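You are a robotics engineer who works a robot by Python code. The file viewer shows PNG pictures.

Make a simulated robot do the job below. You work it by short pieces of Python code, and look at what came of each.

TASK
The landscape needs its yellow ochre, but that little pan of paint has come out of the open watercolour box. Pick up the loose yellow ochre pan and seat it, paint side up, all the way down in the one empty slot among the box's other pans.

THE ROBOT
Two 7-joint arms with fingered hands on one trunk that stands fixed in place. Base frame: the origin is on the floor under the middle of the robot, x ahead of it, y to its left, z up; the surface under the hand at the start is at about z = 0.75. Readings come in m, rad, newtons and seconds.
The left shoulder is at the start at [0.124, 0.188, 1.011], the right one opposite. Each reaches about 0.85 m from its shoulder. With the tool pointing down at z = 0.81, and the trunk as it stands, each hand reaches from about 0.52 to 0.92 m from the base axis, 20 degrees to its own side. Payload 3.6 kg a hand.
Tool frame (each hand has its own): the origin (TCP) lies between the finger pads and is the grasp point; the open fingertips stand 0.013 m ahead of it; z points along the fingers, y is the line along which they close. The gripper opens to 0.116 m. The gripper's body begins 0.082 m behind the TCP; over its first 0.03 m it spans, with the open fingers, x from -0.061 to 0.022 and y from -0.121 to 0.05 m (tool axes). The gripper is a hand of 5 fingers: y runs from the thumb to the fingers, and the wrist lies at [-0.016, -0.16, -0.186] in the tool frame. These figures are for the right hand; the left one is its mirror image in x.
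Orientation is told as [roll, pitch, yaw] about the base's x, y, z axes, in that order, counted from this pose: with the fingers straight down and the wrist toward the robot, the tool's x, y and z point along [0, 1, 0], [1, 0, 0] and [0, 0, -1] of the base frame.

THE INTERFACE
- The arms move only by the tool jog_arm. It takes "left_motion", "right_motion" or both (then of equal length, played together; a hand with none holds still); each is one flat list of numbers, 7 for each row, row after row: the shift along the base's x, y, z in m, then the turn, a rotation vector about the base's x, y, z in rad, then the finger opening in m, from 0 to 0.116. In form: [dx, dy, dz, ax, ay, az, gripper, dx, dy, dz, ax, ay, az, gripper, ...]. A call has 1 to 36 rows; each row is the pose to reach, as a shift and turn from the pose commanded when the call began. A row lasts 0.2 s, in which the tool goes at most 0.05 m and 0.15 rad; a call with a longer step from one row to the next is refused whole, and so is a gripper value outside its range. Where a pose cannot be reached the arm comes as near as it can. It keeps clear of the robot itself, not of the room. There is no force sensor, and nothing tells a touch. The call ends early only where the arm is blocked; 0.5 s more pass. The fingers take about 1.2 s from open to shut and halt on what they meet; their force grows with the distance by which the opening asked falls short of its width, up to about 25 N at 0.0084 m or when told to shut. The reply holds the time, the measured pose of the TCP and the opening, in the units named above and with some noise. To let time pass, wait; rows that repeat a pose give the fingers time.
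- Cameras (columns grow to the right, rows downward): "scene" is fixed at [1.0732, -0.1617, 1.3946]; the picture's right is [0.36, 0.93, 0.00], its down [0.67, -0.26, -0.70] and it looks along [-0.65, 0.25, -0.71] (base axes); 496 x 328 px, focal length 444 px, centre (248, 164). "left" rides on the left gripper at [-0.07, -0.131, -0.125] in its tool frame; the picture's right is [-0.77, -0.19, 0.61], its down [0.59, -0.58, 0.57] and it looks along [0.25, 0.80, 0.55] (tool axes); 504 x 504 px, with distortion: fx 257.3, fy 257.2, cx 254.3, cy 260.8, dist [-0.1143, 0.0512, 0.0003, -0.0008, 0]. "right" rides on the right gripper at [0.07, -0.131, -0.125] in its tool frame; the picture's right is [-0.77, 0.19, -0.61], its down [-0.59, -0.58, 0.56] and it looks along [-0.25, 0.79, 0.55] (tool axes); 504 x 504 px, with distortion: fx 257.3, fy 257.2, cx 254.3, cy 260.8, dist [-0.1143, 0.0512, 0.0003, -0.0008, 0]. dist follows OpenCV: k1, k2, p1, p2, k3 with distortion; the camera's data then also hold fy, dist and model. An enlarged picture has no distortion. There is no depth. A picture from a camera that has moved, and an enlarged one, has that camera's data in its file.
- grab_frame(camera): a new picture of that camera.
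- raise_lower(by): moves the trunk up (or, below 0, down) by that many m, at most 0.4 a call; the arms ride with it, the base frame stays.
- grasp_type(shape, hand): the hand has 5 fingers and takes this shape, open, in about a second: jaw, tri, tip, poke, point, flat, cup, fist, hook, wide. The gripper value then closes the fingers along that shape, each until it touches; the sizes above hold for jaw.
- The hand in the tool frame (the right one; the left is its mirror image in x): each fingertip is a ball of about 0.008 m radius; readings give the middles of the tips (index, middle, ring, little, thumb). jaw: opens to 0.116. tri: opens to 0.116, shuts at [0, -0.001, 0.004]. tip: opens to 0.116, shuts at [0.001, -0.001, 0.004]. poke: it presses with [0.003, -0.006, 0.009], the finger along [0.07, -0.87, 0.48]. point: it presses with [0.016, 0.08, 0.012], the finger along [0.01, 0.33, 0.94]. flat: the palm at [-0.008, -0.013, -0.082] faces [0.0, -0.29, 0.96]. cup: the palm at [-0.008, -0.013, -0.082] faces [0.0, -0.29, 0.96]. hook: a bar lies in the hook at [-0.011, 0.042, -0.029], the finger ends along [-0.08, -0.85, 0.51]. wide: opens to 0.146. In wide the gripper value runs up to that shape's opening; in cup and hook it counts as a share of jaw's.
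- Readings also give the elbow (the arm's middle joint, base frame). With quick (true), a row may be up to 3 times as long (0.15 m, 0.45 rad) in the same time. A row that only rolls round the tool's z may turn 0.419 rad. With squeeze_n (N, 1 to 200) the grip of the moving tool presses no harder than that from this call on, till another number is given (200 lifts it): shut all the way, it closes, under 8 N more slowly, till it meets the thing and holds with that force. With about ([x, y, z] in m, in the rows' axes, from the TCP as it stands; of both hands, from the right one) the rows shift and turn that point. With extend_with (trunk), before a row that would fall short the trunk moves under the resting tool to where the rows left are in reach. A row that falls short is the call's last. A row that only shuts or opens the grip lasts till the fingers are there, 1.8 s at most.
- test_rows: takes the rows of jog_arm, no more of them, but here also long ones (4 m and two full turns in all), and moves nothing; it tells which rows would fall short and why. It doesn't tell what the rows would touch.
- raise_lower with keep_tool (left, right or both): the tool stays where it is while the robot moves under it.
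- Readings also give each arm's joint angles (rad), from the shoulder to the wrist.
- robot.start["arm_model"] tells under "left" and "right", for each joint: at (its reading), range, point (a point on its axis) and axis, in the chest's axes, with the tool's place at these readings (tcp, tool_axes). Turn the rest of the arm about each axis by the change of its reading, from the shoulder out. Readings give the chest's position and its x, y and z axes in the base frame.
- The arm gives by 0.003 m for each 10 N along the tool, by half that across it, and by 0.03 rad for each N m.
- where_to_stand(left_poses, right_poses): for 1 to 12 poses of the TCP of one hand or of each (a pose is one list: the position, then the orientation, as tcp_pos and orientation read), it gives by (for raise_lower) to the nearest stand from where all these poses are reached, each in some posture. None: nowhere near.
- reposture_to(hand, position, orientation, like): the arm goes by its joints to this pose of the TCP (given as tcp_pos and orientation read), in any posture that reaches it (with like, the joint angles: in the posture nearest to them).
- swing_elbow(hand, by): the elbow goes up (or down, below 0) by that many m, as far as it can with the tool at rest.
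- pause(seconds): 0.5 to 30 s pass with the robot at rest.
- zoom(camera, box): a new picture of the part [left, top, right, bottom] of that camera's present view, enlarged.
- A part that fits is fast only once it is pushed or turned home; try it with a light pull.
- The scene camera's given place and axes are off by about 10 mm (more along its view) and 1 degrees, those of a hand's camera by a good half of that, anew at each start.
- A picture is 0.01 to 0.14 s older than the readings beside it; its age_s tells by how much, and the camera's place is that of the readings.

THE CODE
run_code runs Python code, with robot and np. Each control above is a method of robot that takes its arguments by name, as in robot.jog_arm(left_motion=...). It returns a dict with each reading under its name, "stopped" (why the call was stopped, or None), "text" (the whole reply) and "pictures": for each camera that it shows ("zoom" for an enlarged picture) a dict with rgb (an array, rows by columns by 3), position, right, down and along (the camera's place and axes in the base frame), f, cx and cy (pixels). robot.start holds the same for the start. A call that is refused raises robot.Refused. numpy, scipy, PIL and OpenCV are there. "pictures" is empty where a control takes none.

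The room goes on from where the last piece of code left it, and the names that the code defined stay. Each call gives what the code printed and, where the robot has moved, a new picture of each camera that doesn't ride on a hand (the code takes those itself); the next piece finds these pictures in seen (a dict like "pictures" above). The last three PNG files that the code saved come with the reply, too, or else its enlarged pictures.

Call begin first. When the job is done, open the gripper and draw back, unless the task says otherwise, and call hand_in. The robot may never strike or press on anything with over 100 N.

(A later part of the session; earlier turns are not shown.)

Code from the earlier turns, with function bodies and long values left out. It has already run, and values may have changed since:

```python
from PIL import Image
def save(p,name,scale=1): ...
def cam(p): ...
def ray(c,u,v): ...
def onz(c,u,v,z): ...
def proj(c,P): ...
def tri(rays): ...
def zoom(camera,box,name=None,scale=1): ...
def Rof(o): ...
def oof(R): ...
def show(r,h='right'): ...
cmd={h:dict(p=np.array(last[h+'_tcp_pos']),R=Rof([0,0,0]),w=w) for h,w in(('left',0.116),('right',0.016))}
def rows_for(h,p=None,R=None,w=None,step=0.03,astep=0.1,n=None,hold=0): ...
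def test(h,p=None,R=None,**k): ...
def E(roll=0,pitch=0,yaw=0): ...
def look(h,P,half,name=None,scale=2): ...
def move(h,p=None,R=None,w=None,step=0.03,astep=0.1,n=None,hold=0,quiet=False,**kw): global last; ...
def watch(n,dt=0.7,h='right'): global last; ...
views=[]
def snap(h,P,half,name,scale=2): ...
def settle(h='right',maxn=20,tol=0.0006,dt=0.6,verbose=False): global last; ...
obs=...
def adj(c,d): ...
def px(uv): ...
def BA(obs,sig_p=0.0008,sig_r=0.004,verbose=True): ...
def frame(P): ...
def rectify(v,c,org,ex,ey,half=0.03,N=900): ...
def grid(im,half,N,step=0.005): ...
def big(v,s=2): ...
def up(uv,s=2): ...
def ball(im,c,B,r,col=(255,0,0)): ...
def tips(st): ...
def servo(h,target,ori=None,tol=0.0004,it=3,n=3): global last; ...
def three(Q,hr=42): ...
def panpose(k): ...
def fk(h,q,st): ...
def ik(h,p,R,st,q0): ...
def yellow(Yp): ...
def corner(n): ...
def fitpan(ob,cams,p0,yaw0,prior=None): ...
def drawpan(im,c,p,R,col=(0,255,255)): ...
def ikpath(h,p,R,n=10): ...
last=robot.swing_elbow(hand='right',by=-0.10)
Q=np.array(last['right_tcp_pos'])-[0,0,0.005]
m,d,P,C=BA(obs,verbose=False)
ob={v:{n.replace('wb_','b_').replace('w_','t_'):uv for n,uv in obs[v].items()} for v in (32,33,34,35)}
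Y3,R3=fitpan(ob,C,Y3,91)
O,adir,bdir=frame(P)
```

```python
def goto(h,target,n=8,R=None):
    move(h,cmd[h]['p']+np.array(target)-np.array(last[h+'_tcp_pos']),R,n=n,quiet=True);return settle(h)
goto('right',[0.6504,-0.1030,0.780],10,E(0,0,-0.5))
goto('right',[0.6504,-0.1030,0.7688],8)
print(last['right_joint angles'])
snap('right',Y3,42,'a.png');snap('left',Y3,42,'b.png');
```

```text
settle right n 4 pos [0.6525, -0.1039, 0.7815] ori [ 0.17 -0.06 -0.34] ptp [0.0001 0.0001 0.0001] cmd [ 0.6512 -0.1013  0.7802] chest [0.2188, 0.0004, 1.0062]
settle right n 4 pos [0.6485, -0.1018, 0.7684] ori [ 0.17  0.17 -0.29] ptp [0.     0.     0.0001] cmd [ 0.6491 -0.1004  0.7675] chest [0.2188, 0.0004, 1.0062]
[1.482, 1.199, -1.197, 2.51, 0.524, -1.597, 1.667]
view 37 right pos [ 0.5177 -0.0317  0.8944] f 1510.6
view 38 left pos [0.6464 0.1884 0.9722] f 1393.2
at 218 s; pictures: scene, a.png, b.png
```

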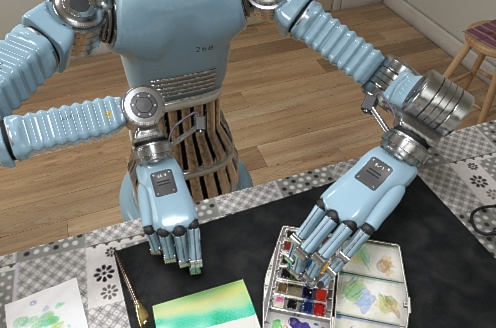

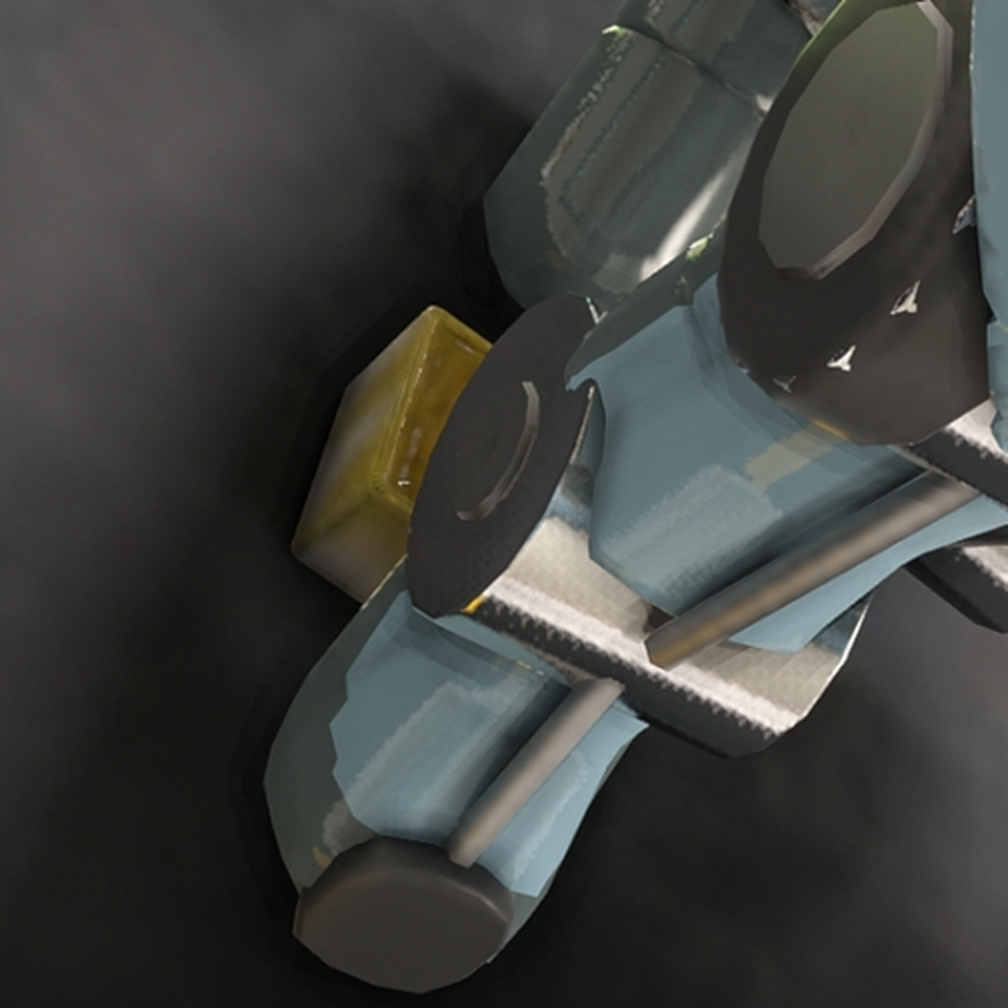

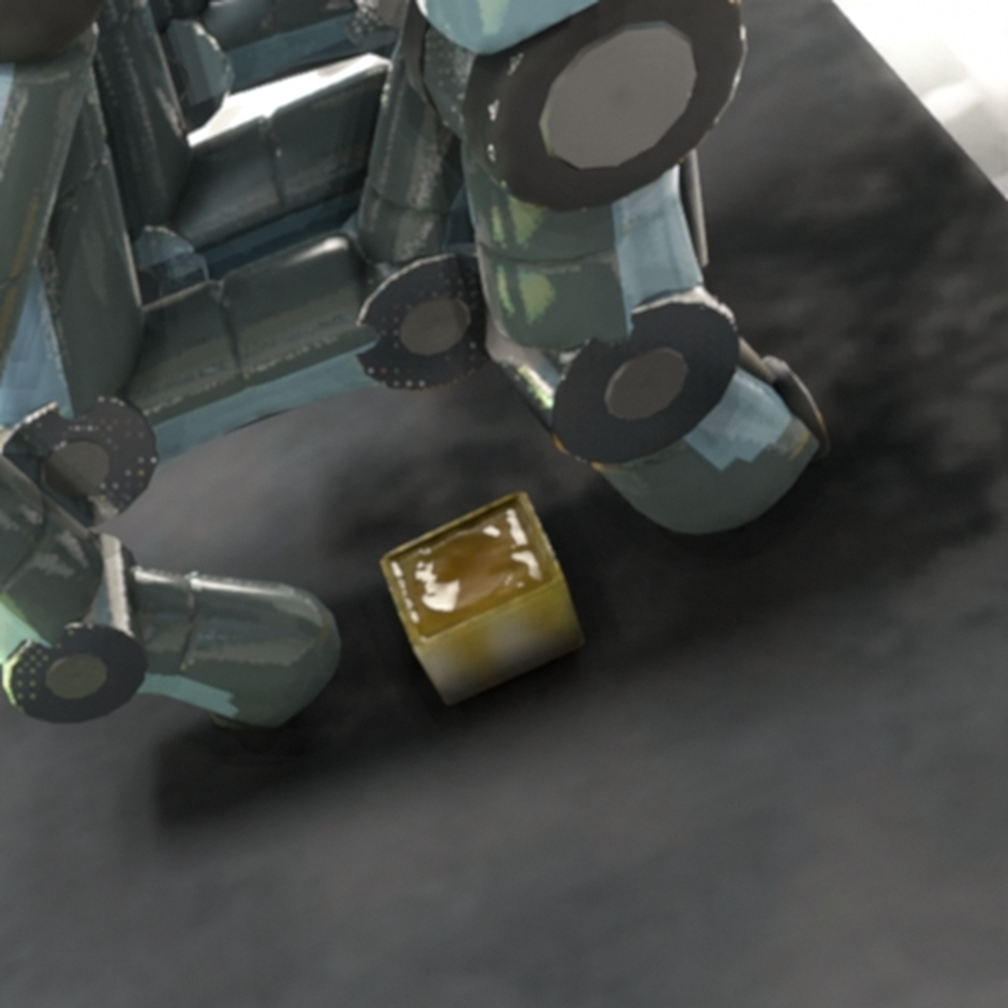

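```python
move('right',cmd['right']['p']+[0.0015,-0.001,0.0004],n=3);settle('right')
move('right',w=0.020,squeeze_n=2);last=robot.pause(seconds=0.5)
print(last['right_fingertips'])
snap('right',Y3,42,'a.png');snap('left',Y3,42,'b.png');
```

```text
right t 219.2 pos [ 0.6498 -0.1026  0.7677] err mm [-0.8 -1.2 -0.2] ori [ 0.2  0.1 -0.4] w 0.0269 q [1.482, 1.201, -1.197, 2.505, 0.524, -1.592, 1.663] chest [0.2188, 0.0004, 1.0062]
settle right n 4 pos [0.6494, -0.1028, 0.7675] ori [ 0.17  0.11 -0.4 ] ptp [0.0001 0.     0.    ] cmd [ 0.6506 -0.1014  0.7679] chest [0.2188, 0.0004, 1.0062]
right t 222.5 pos [ 0.6494 -0.1028  0.7675] err mm [-1.2 -1.4 -0.4] ori [ 0.2  0.1 -0.4] w 0.0139 q [1.48, 1.201, -1.197, 2.506, 0.522, -1.593, 1.663] chest [0.2188, 0.0004, 1.0062]
[[0.0001, 0.0181, 0.0048], [-0.0091, -0.0211, -0.042], [-0.0261, -0.0265, -0.0512], [-0.0371, -0.0285, -0.0601], [-0.0002, -0.0195, 0.0042]]
view 39 right pos [ 0.52   -0.0338  0.8949] f 1509.0
view 40 left pos [0.6464 0.1884 0.9722] f 1393.2
at 223 s; pictures: scene, a.png, b.png
```

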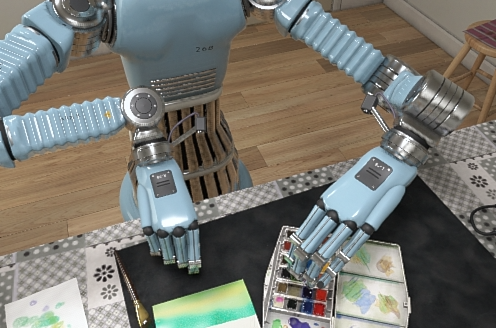

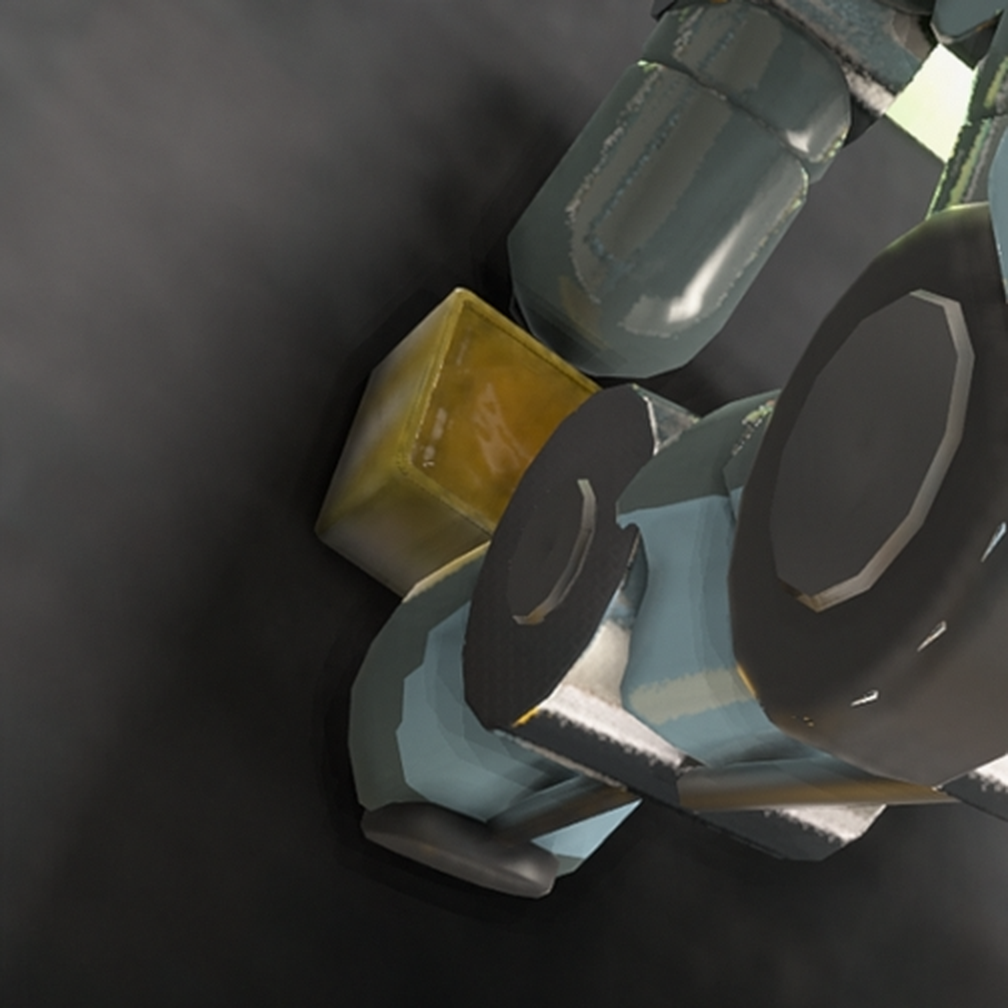

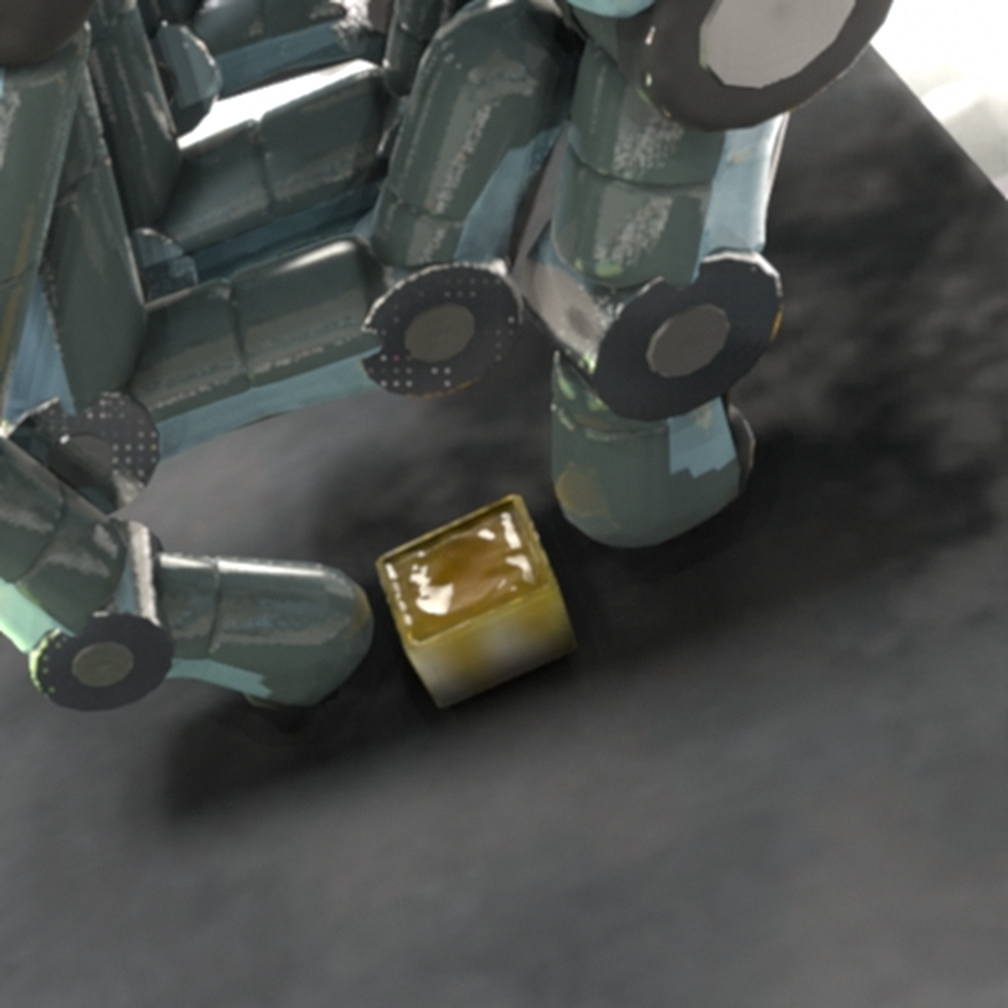

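```python
move('right',cmd['right']['p']+[0.0,0.0,0.001],n=2);settle('right')
move('right',w=0.0,squeeze_n=2);last=robot.pause(seconds=1.0)
print(last['right_tcp_pos'],last['right_gripper_width'],last['right_fingertips'])
snap('right',Y3,42,'a.png');snap('left',Y3,42,'b.png');
```

```text
right t 223.8 pos [ 0.6501 -0.1009  0.769 ] err mm [-0.5  0.5  0.1] ori [ 0.2  0.1 -0.4] w 0.0162 q [1.484, 1.199, -1.196, 2.506, 0.527, -1.595, 1.663] chest [0.2188, 0.0005, 1.0062]
settle right n 4 pos [0.6501, -0.101, 0.769] ori [ 0.17  0.17 -0.4 ] ptp [0.     0.0001 0.    ] cmd [ 0.6506 -0.1014  0.7689] chest [0.2188, 0.0004, 1.0062]
right t 227.1 pos [ 0.6501 -0.101   0.7691] err mm [-0.5  0.4  0.2] ori [ 0.2  0.1 -0.4] w 0.0134 q [1.484, 1.199, -1.196, 2.506, 0.527, -1.595, 1.663] chest [0.2188, 0.0004, 1.0062]
[0.6501, -0.1008, 0.7695] 0.0079 [[0.001, 0.0109, 0.005], [-0.0084, -0.0199, -0.0432], [-0.0258, -0.0268, -0.0562], [-0.0367, -0.0291, -0.064], [0.0011, -0.0169, 0.0037]]
view 41 right pos [ 0.518  -0.0321  0.896 ] f 1509.0
view 42 left pos [0.6462 0.1884 0.9723] f 1393.2
at 228 s; pictures: scene, a.png, b.png
```

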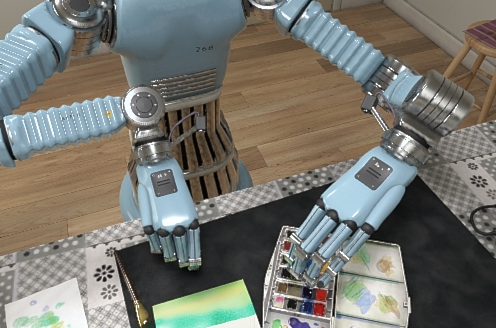

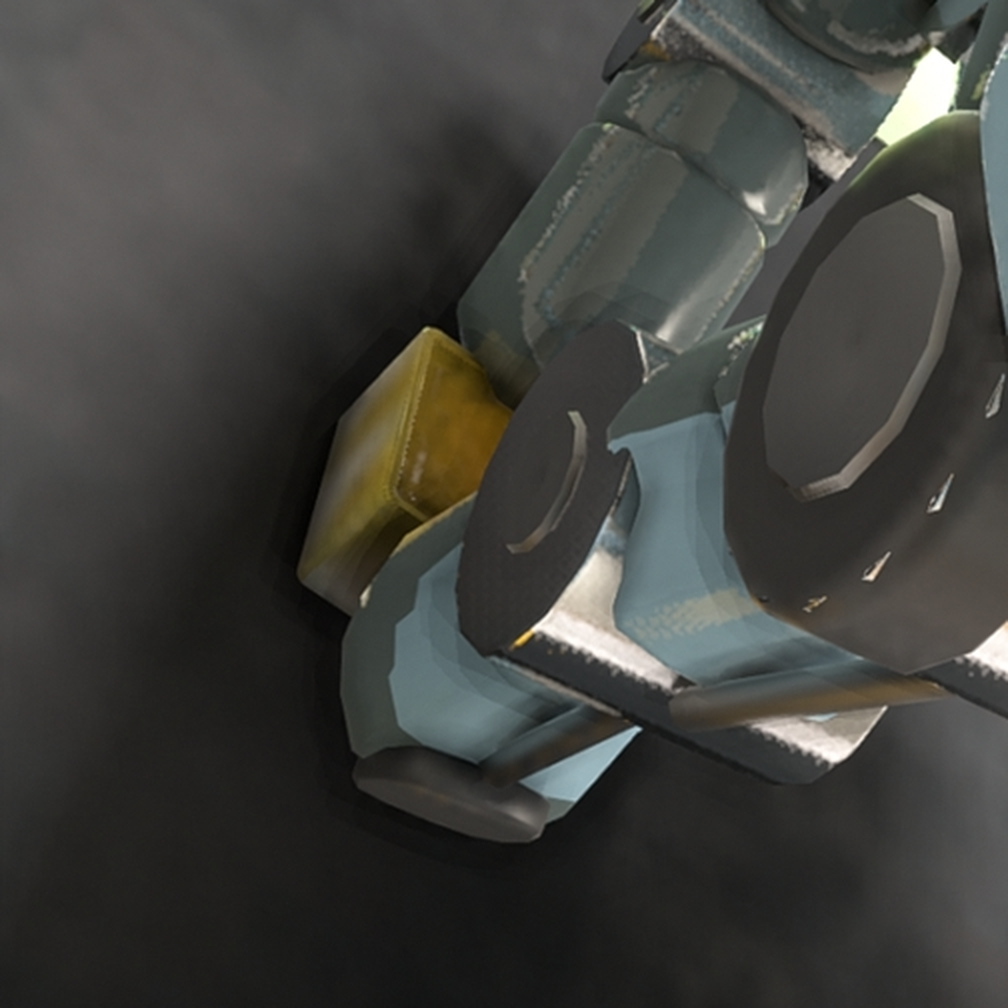

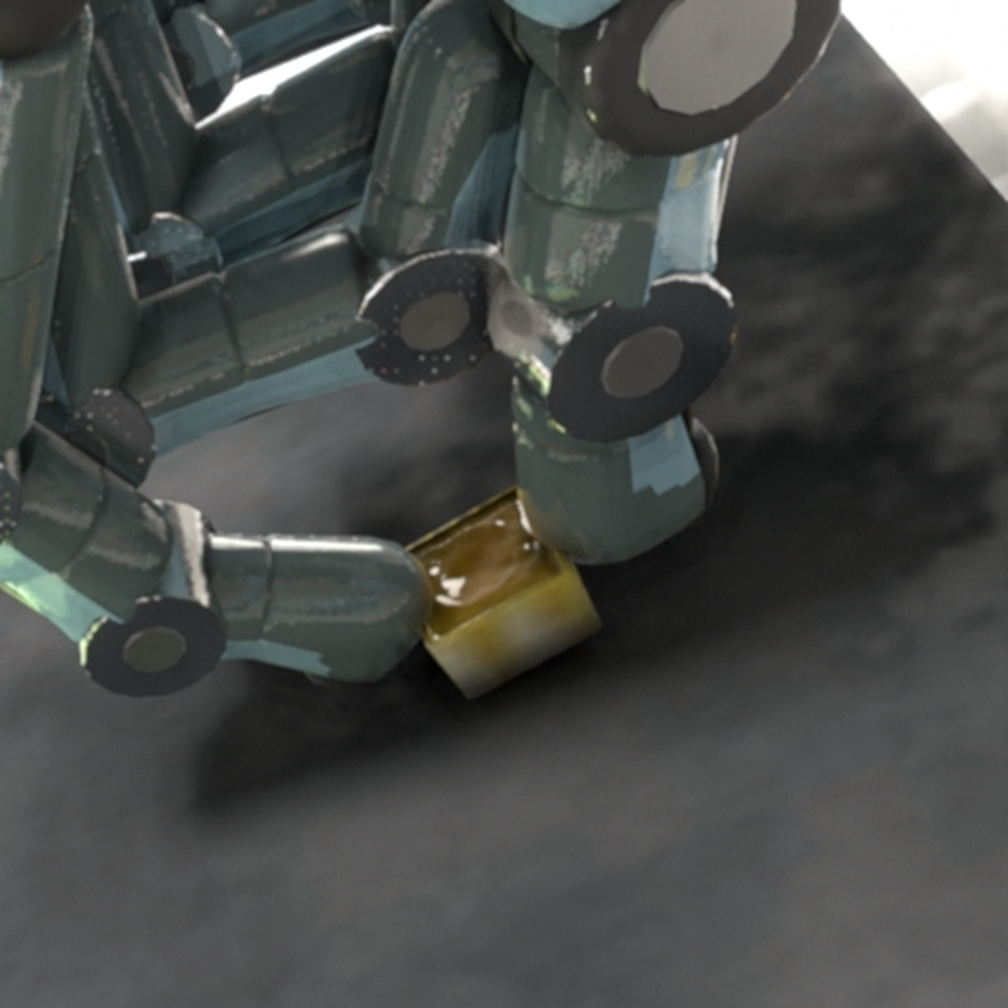

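```python
move('right',cmd['right']['p']+[0,0,0.010],n=6);settle('right')
print(last['right_gripper_width'],last['right_fingertips'])
Q=np.array(last['right_tcp_pos'])-[0,0,0.009]
box=None
def own(name=None):
    z=zoom('right',[198,278,282,362],name,2)
    v=dict(h='right',c=cam(z),rgb=np.array(z['rgb']),state={k:last[k] for k in last if k not in('pictures','text')});views.append(v);print('view',len(views)-1,'own');return v
own('a.png')
last=robot.pause(seconds=6);print(last['right_gripper_width'],last['right_fingertips'])
own('b.png');snap('left',Q,42,'c.png');
```

```text
right t 229.6 pos [ 0.6502 -0.1028  0.7794] err mm [-0.4 -1.4  0.5] ori [ 0.2  0.2 -0.4] w 0.0069 q [1.506, 1.211, -1.173, 2.512, 0.569, -1.6, 1.655] chest [0.2189, 0.0004, 1.0062]
settle right n 4 pos [0.6501, -0.1028, 0.7791] ori [ 0.23  0.11 -0.34] ptp [0.0001 0.     0.0001] cmd [ 0.6506 -0.1014  0.7789] chest [0.2188, 0.0004, 1.0062]
0.0069 [[0.0012, 0.0098, 0.005], [-0.009, -0.0199, -0.0437], [-0.0258, -0.0268, -0.0562], [-0.0367, -0.0291, -0.064], [0.0009, -0.0149, 0.0048]]
view 43 own
0.0069 [[0.0012, 0.0098, 0.005], [-0.009, -0.0199, -0.0437], [-0.0258, -0.0268, -0.0562], [-0.0367, -0.0291, -0.064], [0.0009, -0.0149, 0.0048]]
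view 44 own
view 45 left pos [0.6464 0.1885 0.9722] f 1395.8
at 238 s; pictures: scene, a.png, b.png, c.png
```

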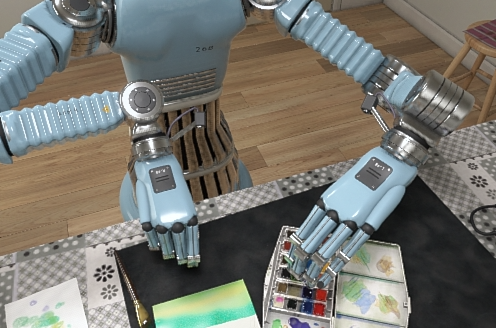

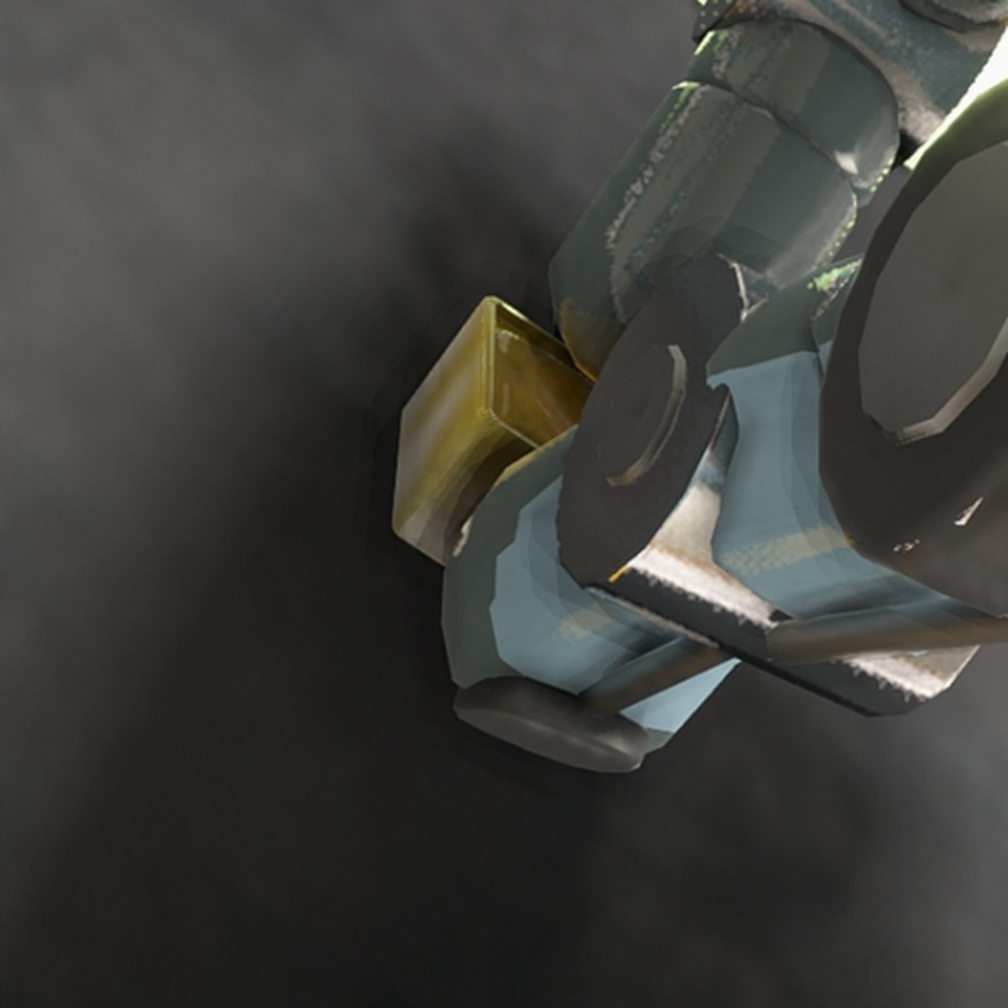

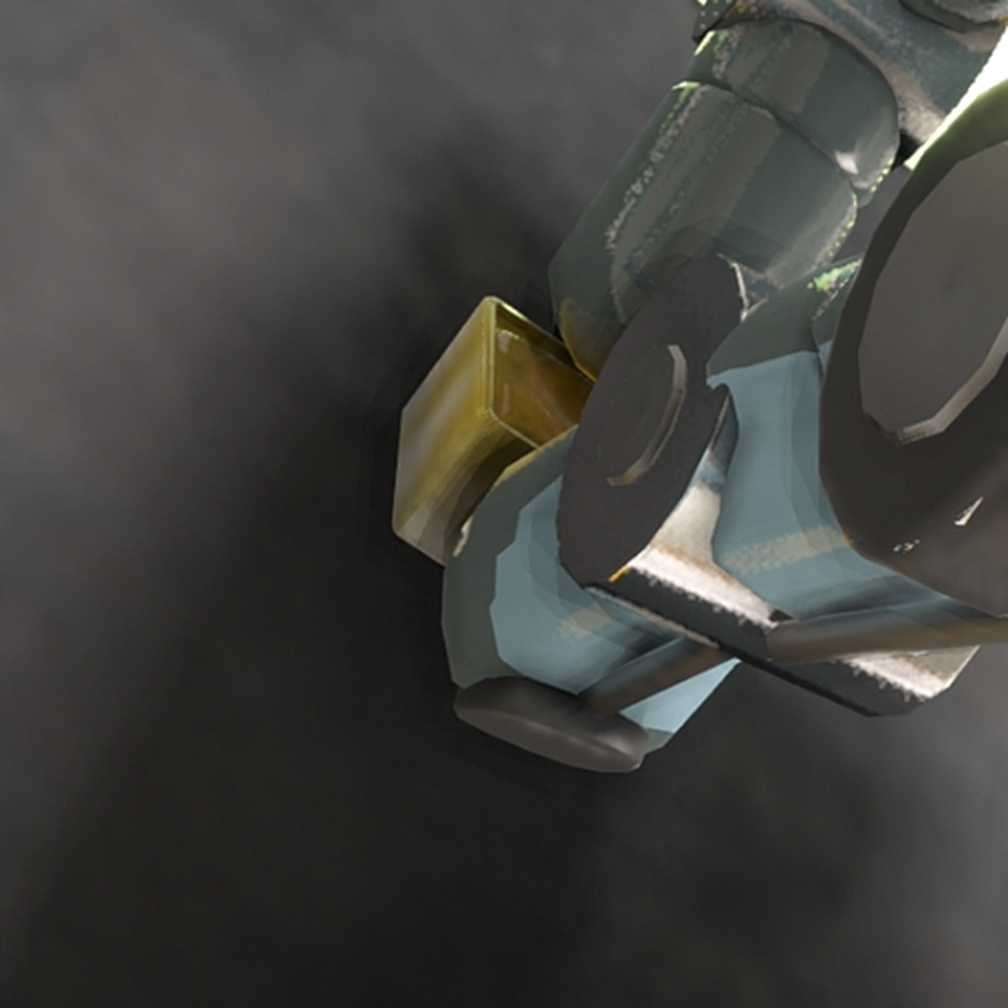

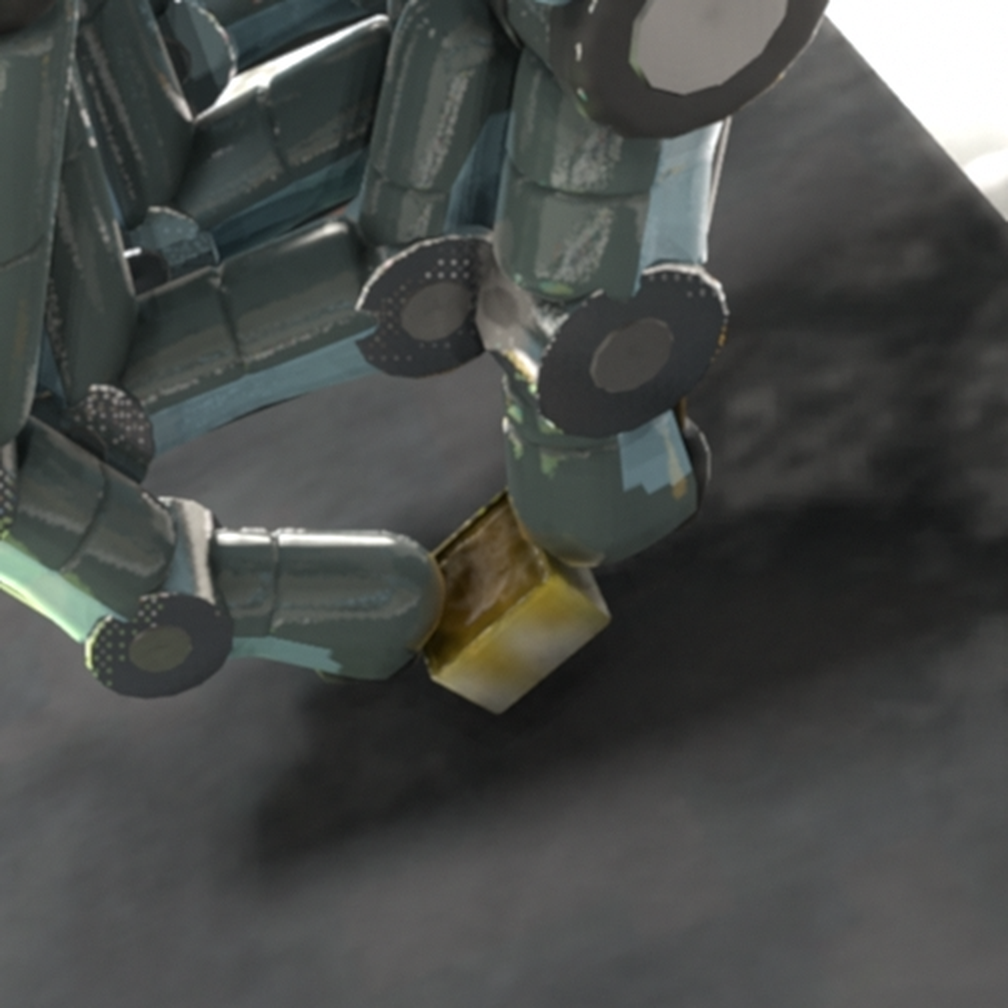

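```python
def cc(v): return adj(views[v]['c'],m[views[v]['h']])
def intool(v,p,R):
    st=views[v]['state'];Tp=np.array(st['right_tcp_pos']);TR=Rof(st['right_orientation'])
    print('in tool: top',(TR.T@(p-Tp)*1000).round(2),'bottom corners',[(TR.T@(p+R@corner('b_'+s)-Tp)*1000).round(1).tolist() for s in('pp','pm','mm','mp')])
    return TR.T@(p-Tp),TR.T@R
pp,RR=fitpan({41:dict(t_pp=(428,323),t_pm=(389,495),b_pm=(297,578),b_pp=(338,421)),42:dict(t_pp=(424,645),t_pm=(574,566),b_pp=(469,699),b_pm=(602,626))},{v:cc(v) for v in(41,42)},Y3,90);intool(41,pp,RR)
pp,RR=fitpan({44:dict(t_pp=(489,292),t_pm=(481,413),b_pm=(391,530),b_pp=(401,410)),45:dict(t_pp=(430,679),t_pm=(556,573),b_pp=(498,716),b_pm=(612,617))},{v:cc(v) for v in(44,45)},Y3,90);intool(44,pp,RR)
move('right',cmd['right']['p']+[0,0,-0.0095],n=8);settle('right')
move('right',w=0.014);move('right',w=0.020);last=robot.pause(seconds=0.5)
own('a.png');snap('left',Y3,42,'b.png');
```

```text
pan top [ 0.6482 -0.1025  0.7591] rpy [ 7.1 -1.4 90.1] rms 1.07
in tool: top [-1.79 -1.9  10.36] bottom corners [[7.3, 4.1, 20.8], [7.1, -10.4, 19.0], [-10.5, -10.3, 19.4], [-10.3, 4.2, 21.1]]
pan top [ 0.6499 -0.1023  0.7684] rpy [22.6  1.4 88.9] rms 1.3
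in tool: top [ 0.49 -0.32 10.69] bottom corners [[8.9, 2.8, 22.8], [9.3, -10.7, 17.2], [-8.3, -10.9, 16.7], [-8.7, 2.6, 22.3]]
right t 240.1 pos [ 0.6493 -0.103   0.7725] err mm [-1.3 -1.6  3.1] ori [ 0.   0.  -0.3] w 0.0075 q [1.489, 1.197, -1.189, 2.506, 0.538, -1.604, 1.658] chest [0.2178, 0.0005, 1.0075]
settle right n 4 pos [0.6495, -0.1032, 0.7725] ori [ 0.    0.11 -0.29] ptp [0.     0.0001 0.0001] cmd [ 0.6506 -0.1014  0.7694] chest [0.2175, 0.0005, 1.0075]
right t 243.6 pos [ 0.6505 -0.103   0.7691] err mm [-0.1 -1.6 -0.3] ori [-0.2  0.2 -0.4] w 0.0132 q [1.485, 1.197, -1.19, 2.506, 0.538, -1.604, 1.656] chest [0.2189, 0.0001, 1.007]
right t 244.7 pos [ 0.6493 -0.1025  0.7695] err mm [-1.3 -1.1  0.1] ori [-0.2  0.2 -0.3] w 0.0157 q [1.485, 1.197, -1.189, 2.508, 0.538, -1.604, 1.658] chest [0.2186, 0.0001, 1.007]
view 46 own
view 47 left pos [0.6468 0.1884 0.9719] f 1393.2
at 245 s; pictures: scene, a.png, b.png
```

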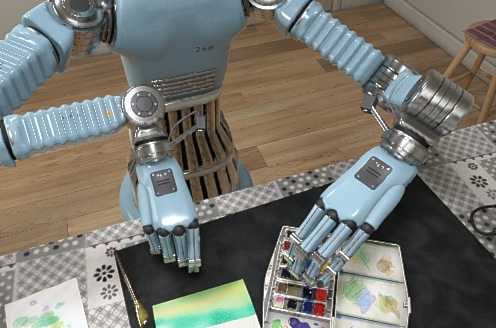

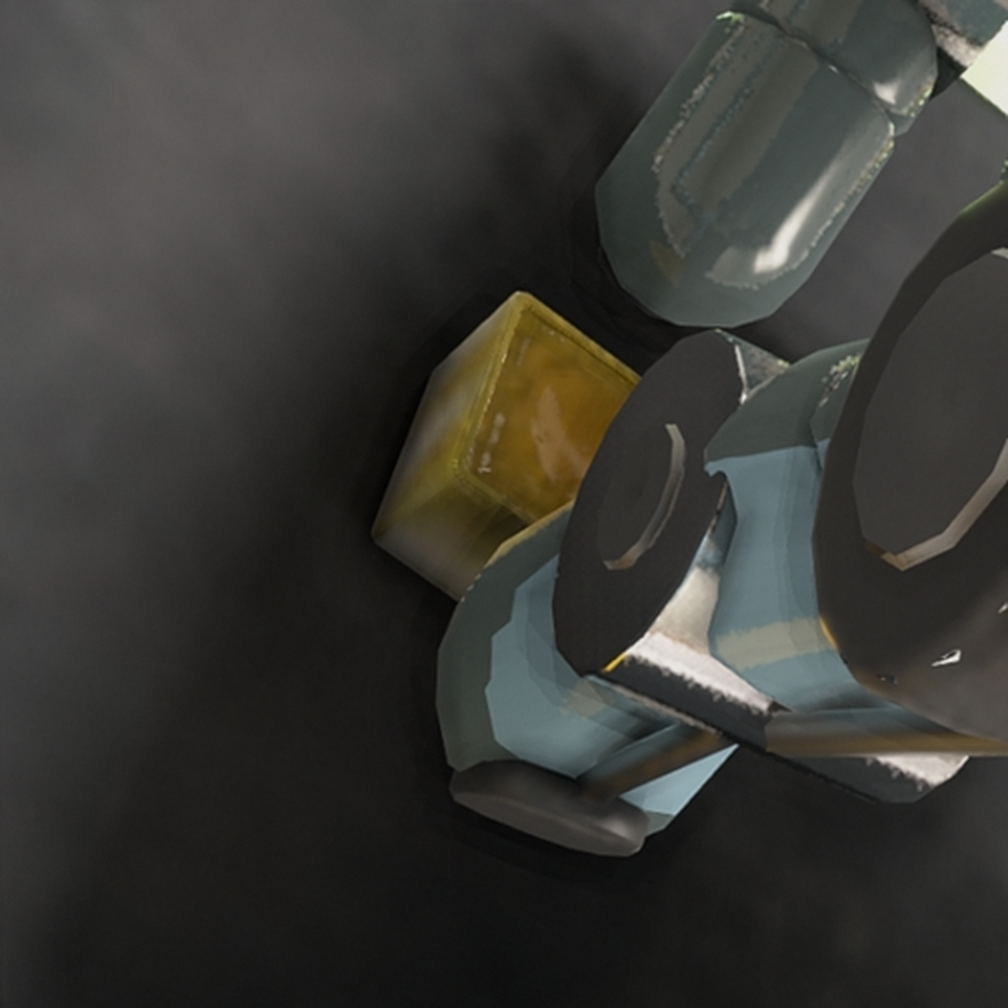

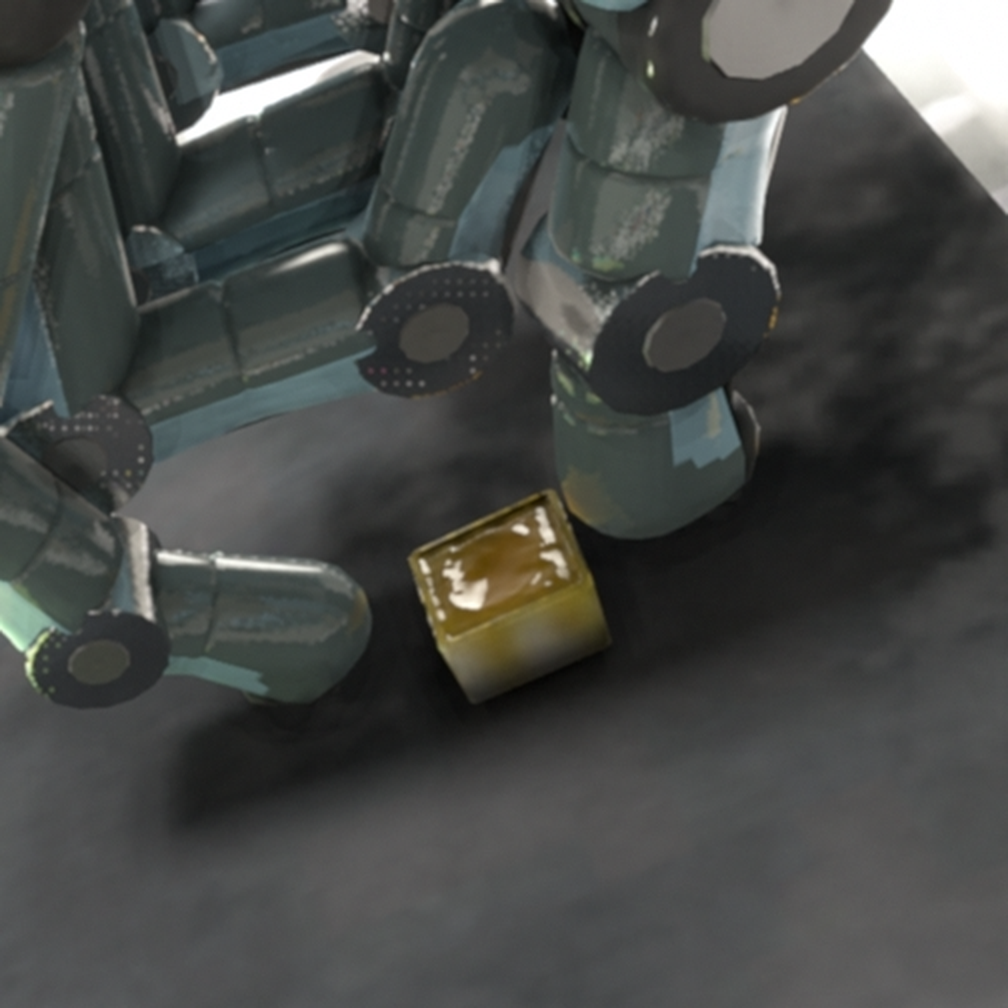

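```python
Y4,R4=fitpan({46:dict(t_pp=(520,288),t_pm=(452,470),b_pm=(369,538),b_pp=(430,378)),47:dict(t_pp=(443,643),t_pm=(590,579),t_mm=(553,488),t_mp=(406,555),b_pp=(474,705),b_pm=(612,644))},{v:cc(v) for v in(46,47)},Y3,90);intool(46,Y4,R4)
move('right',cmd['right']['p']+[-0.0022,0.0,-0.0023],n=4);settle('right')
own('a.png');snap('left',Y3,42,'b.png');
```

```text
pan top [ 0.6466 -0.1027  0.7568] rpy [ 1.2  0.3 88.5] rms 1.91
in tool: top [-0.11 -2.88 12.39] bottom corners [[8.5, 4.4, 22.3], [8.8, -10.2, 22.1], [-8.8, -10.5, 22.0], [-9.1, 4.1, 22.3]]
right t 246.4 pos [ 0.6482 -0.1029  0.7678] err mm [-0.2 -1.5  0.7] ori [-0.2  0.2 -0.3] w 0.0157 q [1.48, 1.197, -1.192, 2.51, 0.529, -1.604, 1.658] chest [0.2187, 0.0001, 1.007]
settle right n 4 pos [0.6483, -0.1029, 0.7674] ori [-0.17  0.23 -0.29] ptp [0.     0.     0.0001] cmd [ 0.6484 -0.1014  0.7671] chest [0.2188, 0.0001, 1.007]
view 48 own
view 49 left pos [0.6467 0.1884 0.9719] f 1393.2
at 249 s; pictures: scene, a.png, b.png
```

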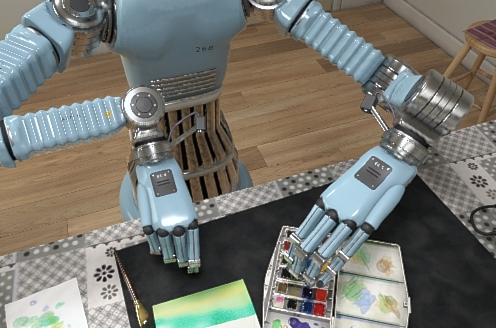

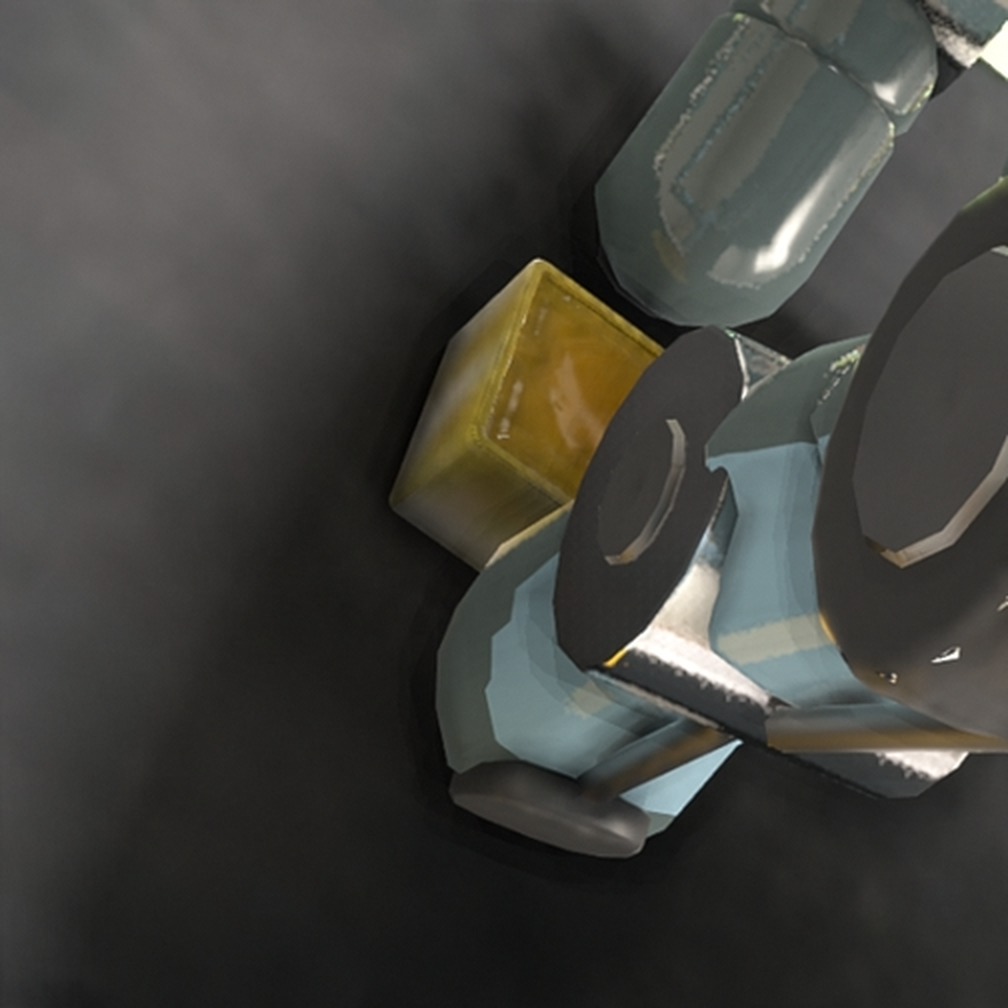

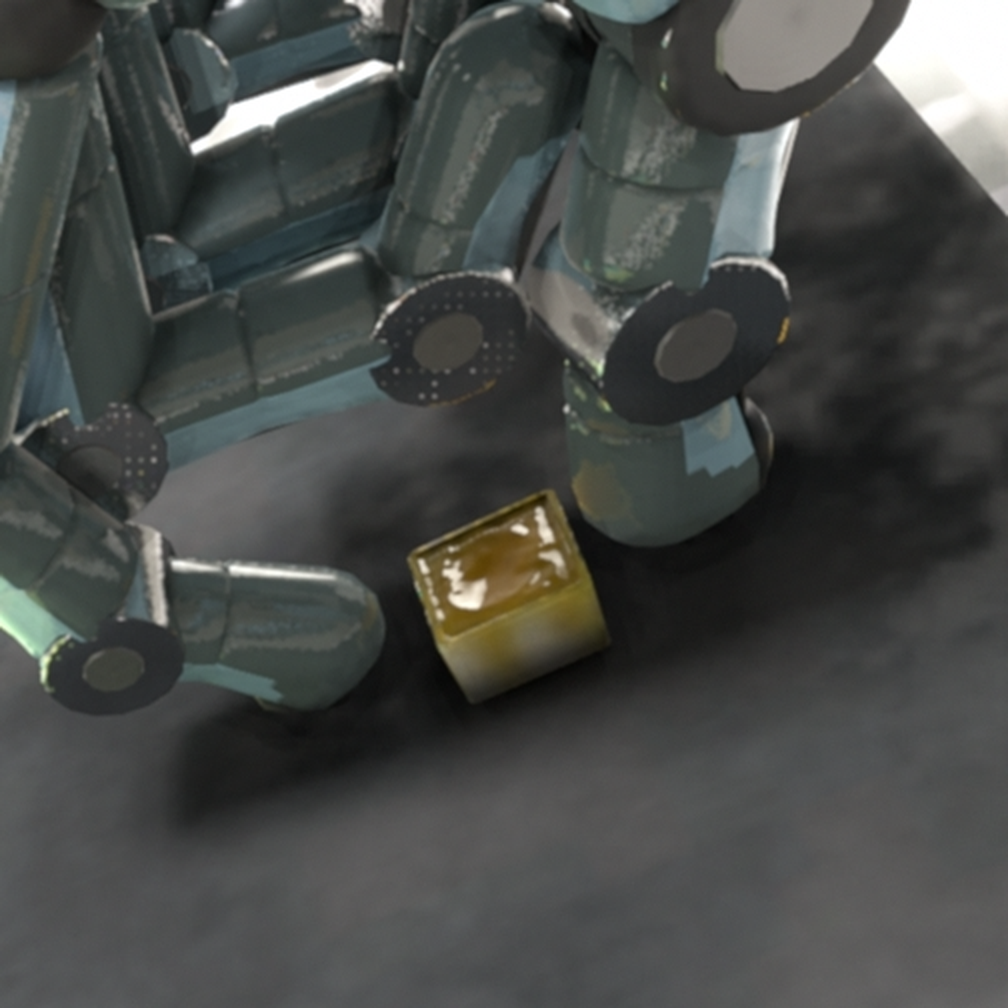

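```python
move('right',cmd['right']['p']+[0,0,-0.0003],n=1)
move('right',w=0.0,squeeze_n=2.5);last=robot.pause(seconds=1.5)
print(last['right_tcp_pos'],last['right_gripper_width'],last['right_fingertips'])
snap('left',Y3,42,'a.png')
move('right',cmd['right']['p']+[0,0,0.010],n=6);settle('right')
print(last['right_gripper_width'],last['right_fingertips'])
Q=np.array(last['right_tcp_pos'])-[0,0,0.009]
own('b.png');snap('left',Q,42,'c.png');
```

```text
right t 249.2 pos [ 0.6482 -0.102   0.7669] err mm [-0.2 -0.6  0.1] ori [-0.2  0.2 -0.3] w 0.0157 q [1.477, 1.197, -1.192, 2.51, 0.527, -1.602, 1.658] chest [0.2188, 0.0001, 1.007]
right t 250.1 pos [ 0.6481 -0.1019  0.767 ] err mm [-0.3 -0.5  0.2] ori [-0.2  0.2 -0.3] w 0.0178 q [1.477, 1.197, -1.192, 2.51, 0.527, -1.602, 1.658] chest [0.2187, 0.0001, 1.007]
[0.6482, -0.1019, 0.7668] 0.0181 [[0.0015, 0.0146, 0.0034], [-0.0099, -0.0195, -0.0435], [-0.0257, -0.0269, -0.0575], [-0.0375, -0.028, -0.0644], [0.0014, -0.0146, 0.0043]]
view 50 left pos [0.6467 0.1884 0.9719] f 1393.2
right t 253.2 pos [ 0.6493 -0.1009  0.777 ] err mm [0.9 0.5 0.2] ori [-0.2  0.2 -0.2] w 0.0181 q [1.499, 1.204, -1.171, 2.517, 0.565, -1.613, 1.653] chest [0.2187, 0.0002, 1.007]
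settle right n 4 pos [0.6492, -0.101, 0.7767] ori [-0.17  0.23 -0.23] ptp [0.     0.0001 0.0001] cmd [ 0.6484 -0.1014  0.7768] chest [0.2188, 0.0001, 1.007]
0.0181 [[0.0015, 0.0146, 0.0034], [-0.0099, -0.0195, -0.0435], [-0.0257, -0.0269, -0.0575], [-0.0375, -0.028, -0.0644], [0.0014, -0.0146, 0.0043]]
view 51 own
view 52 left pos [0.6467 0.1884 0.9719] f 1393.2
at 256 s; pictures: scene, a.png, b.png, c.png
```

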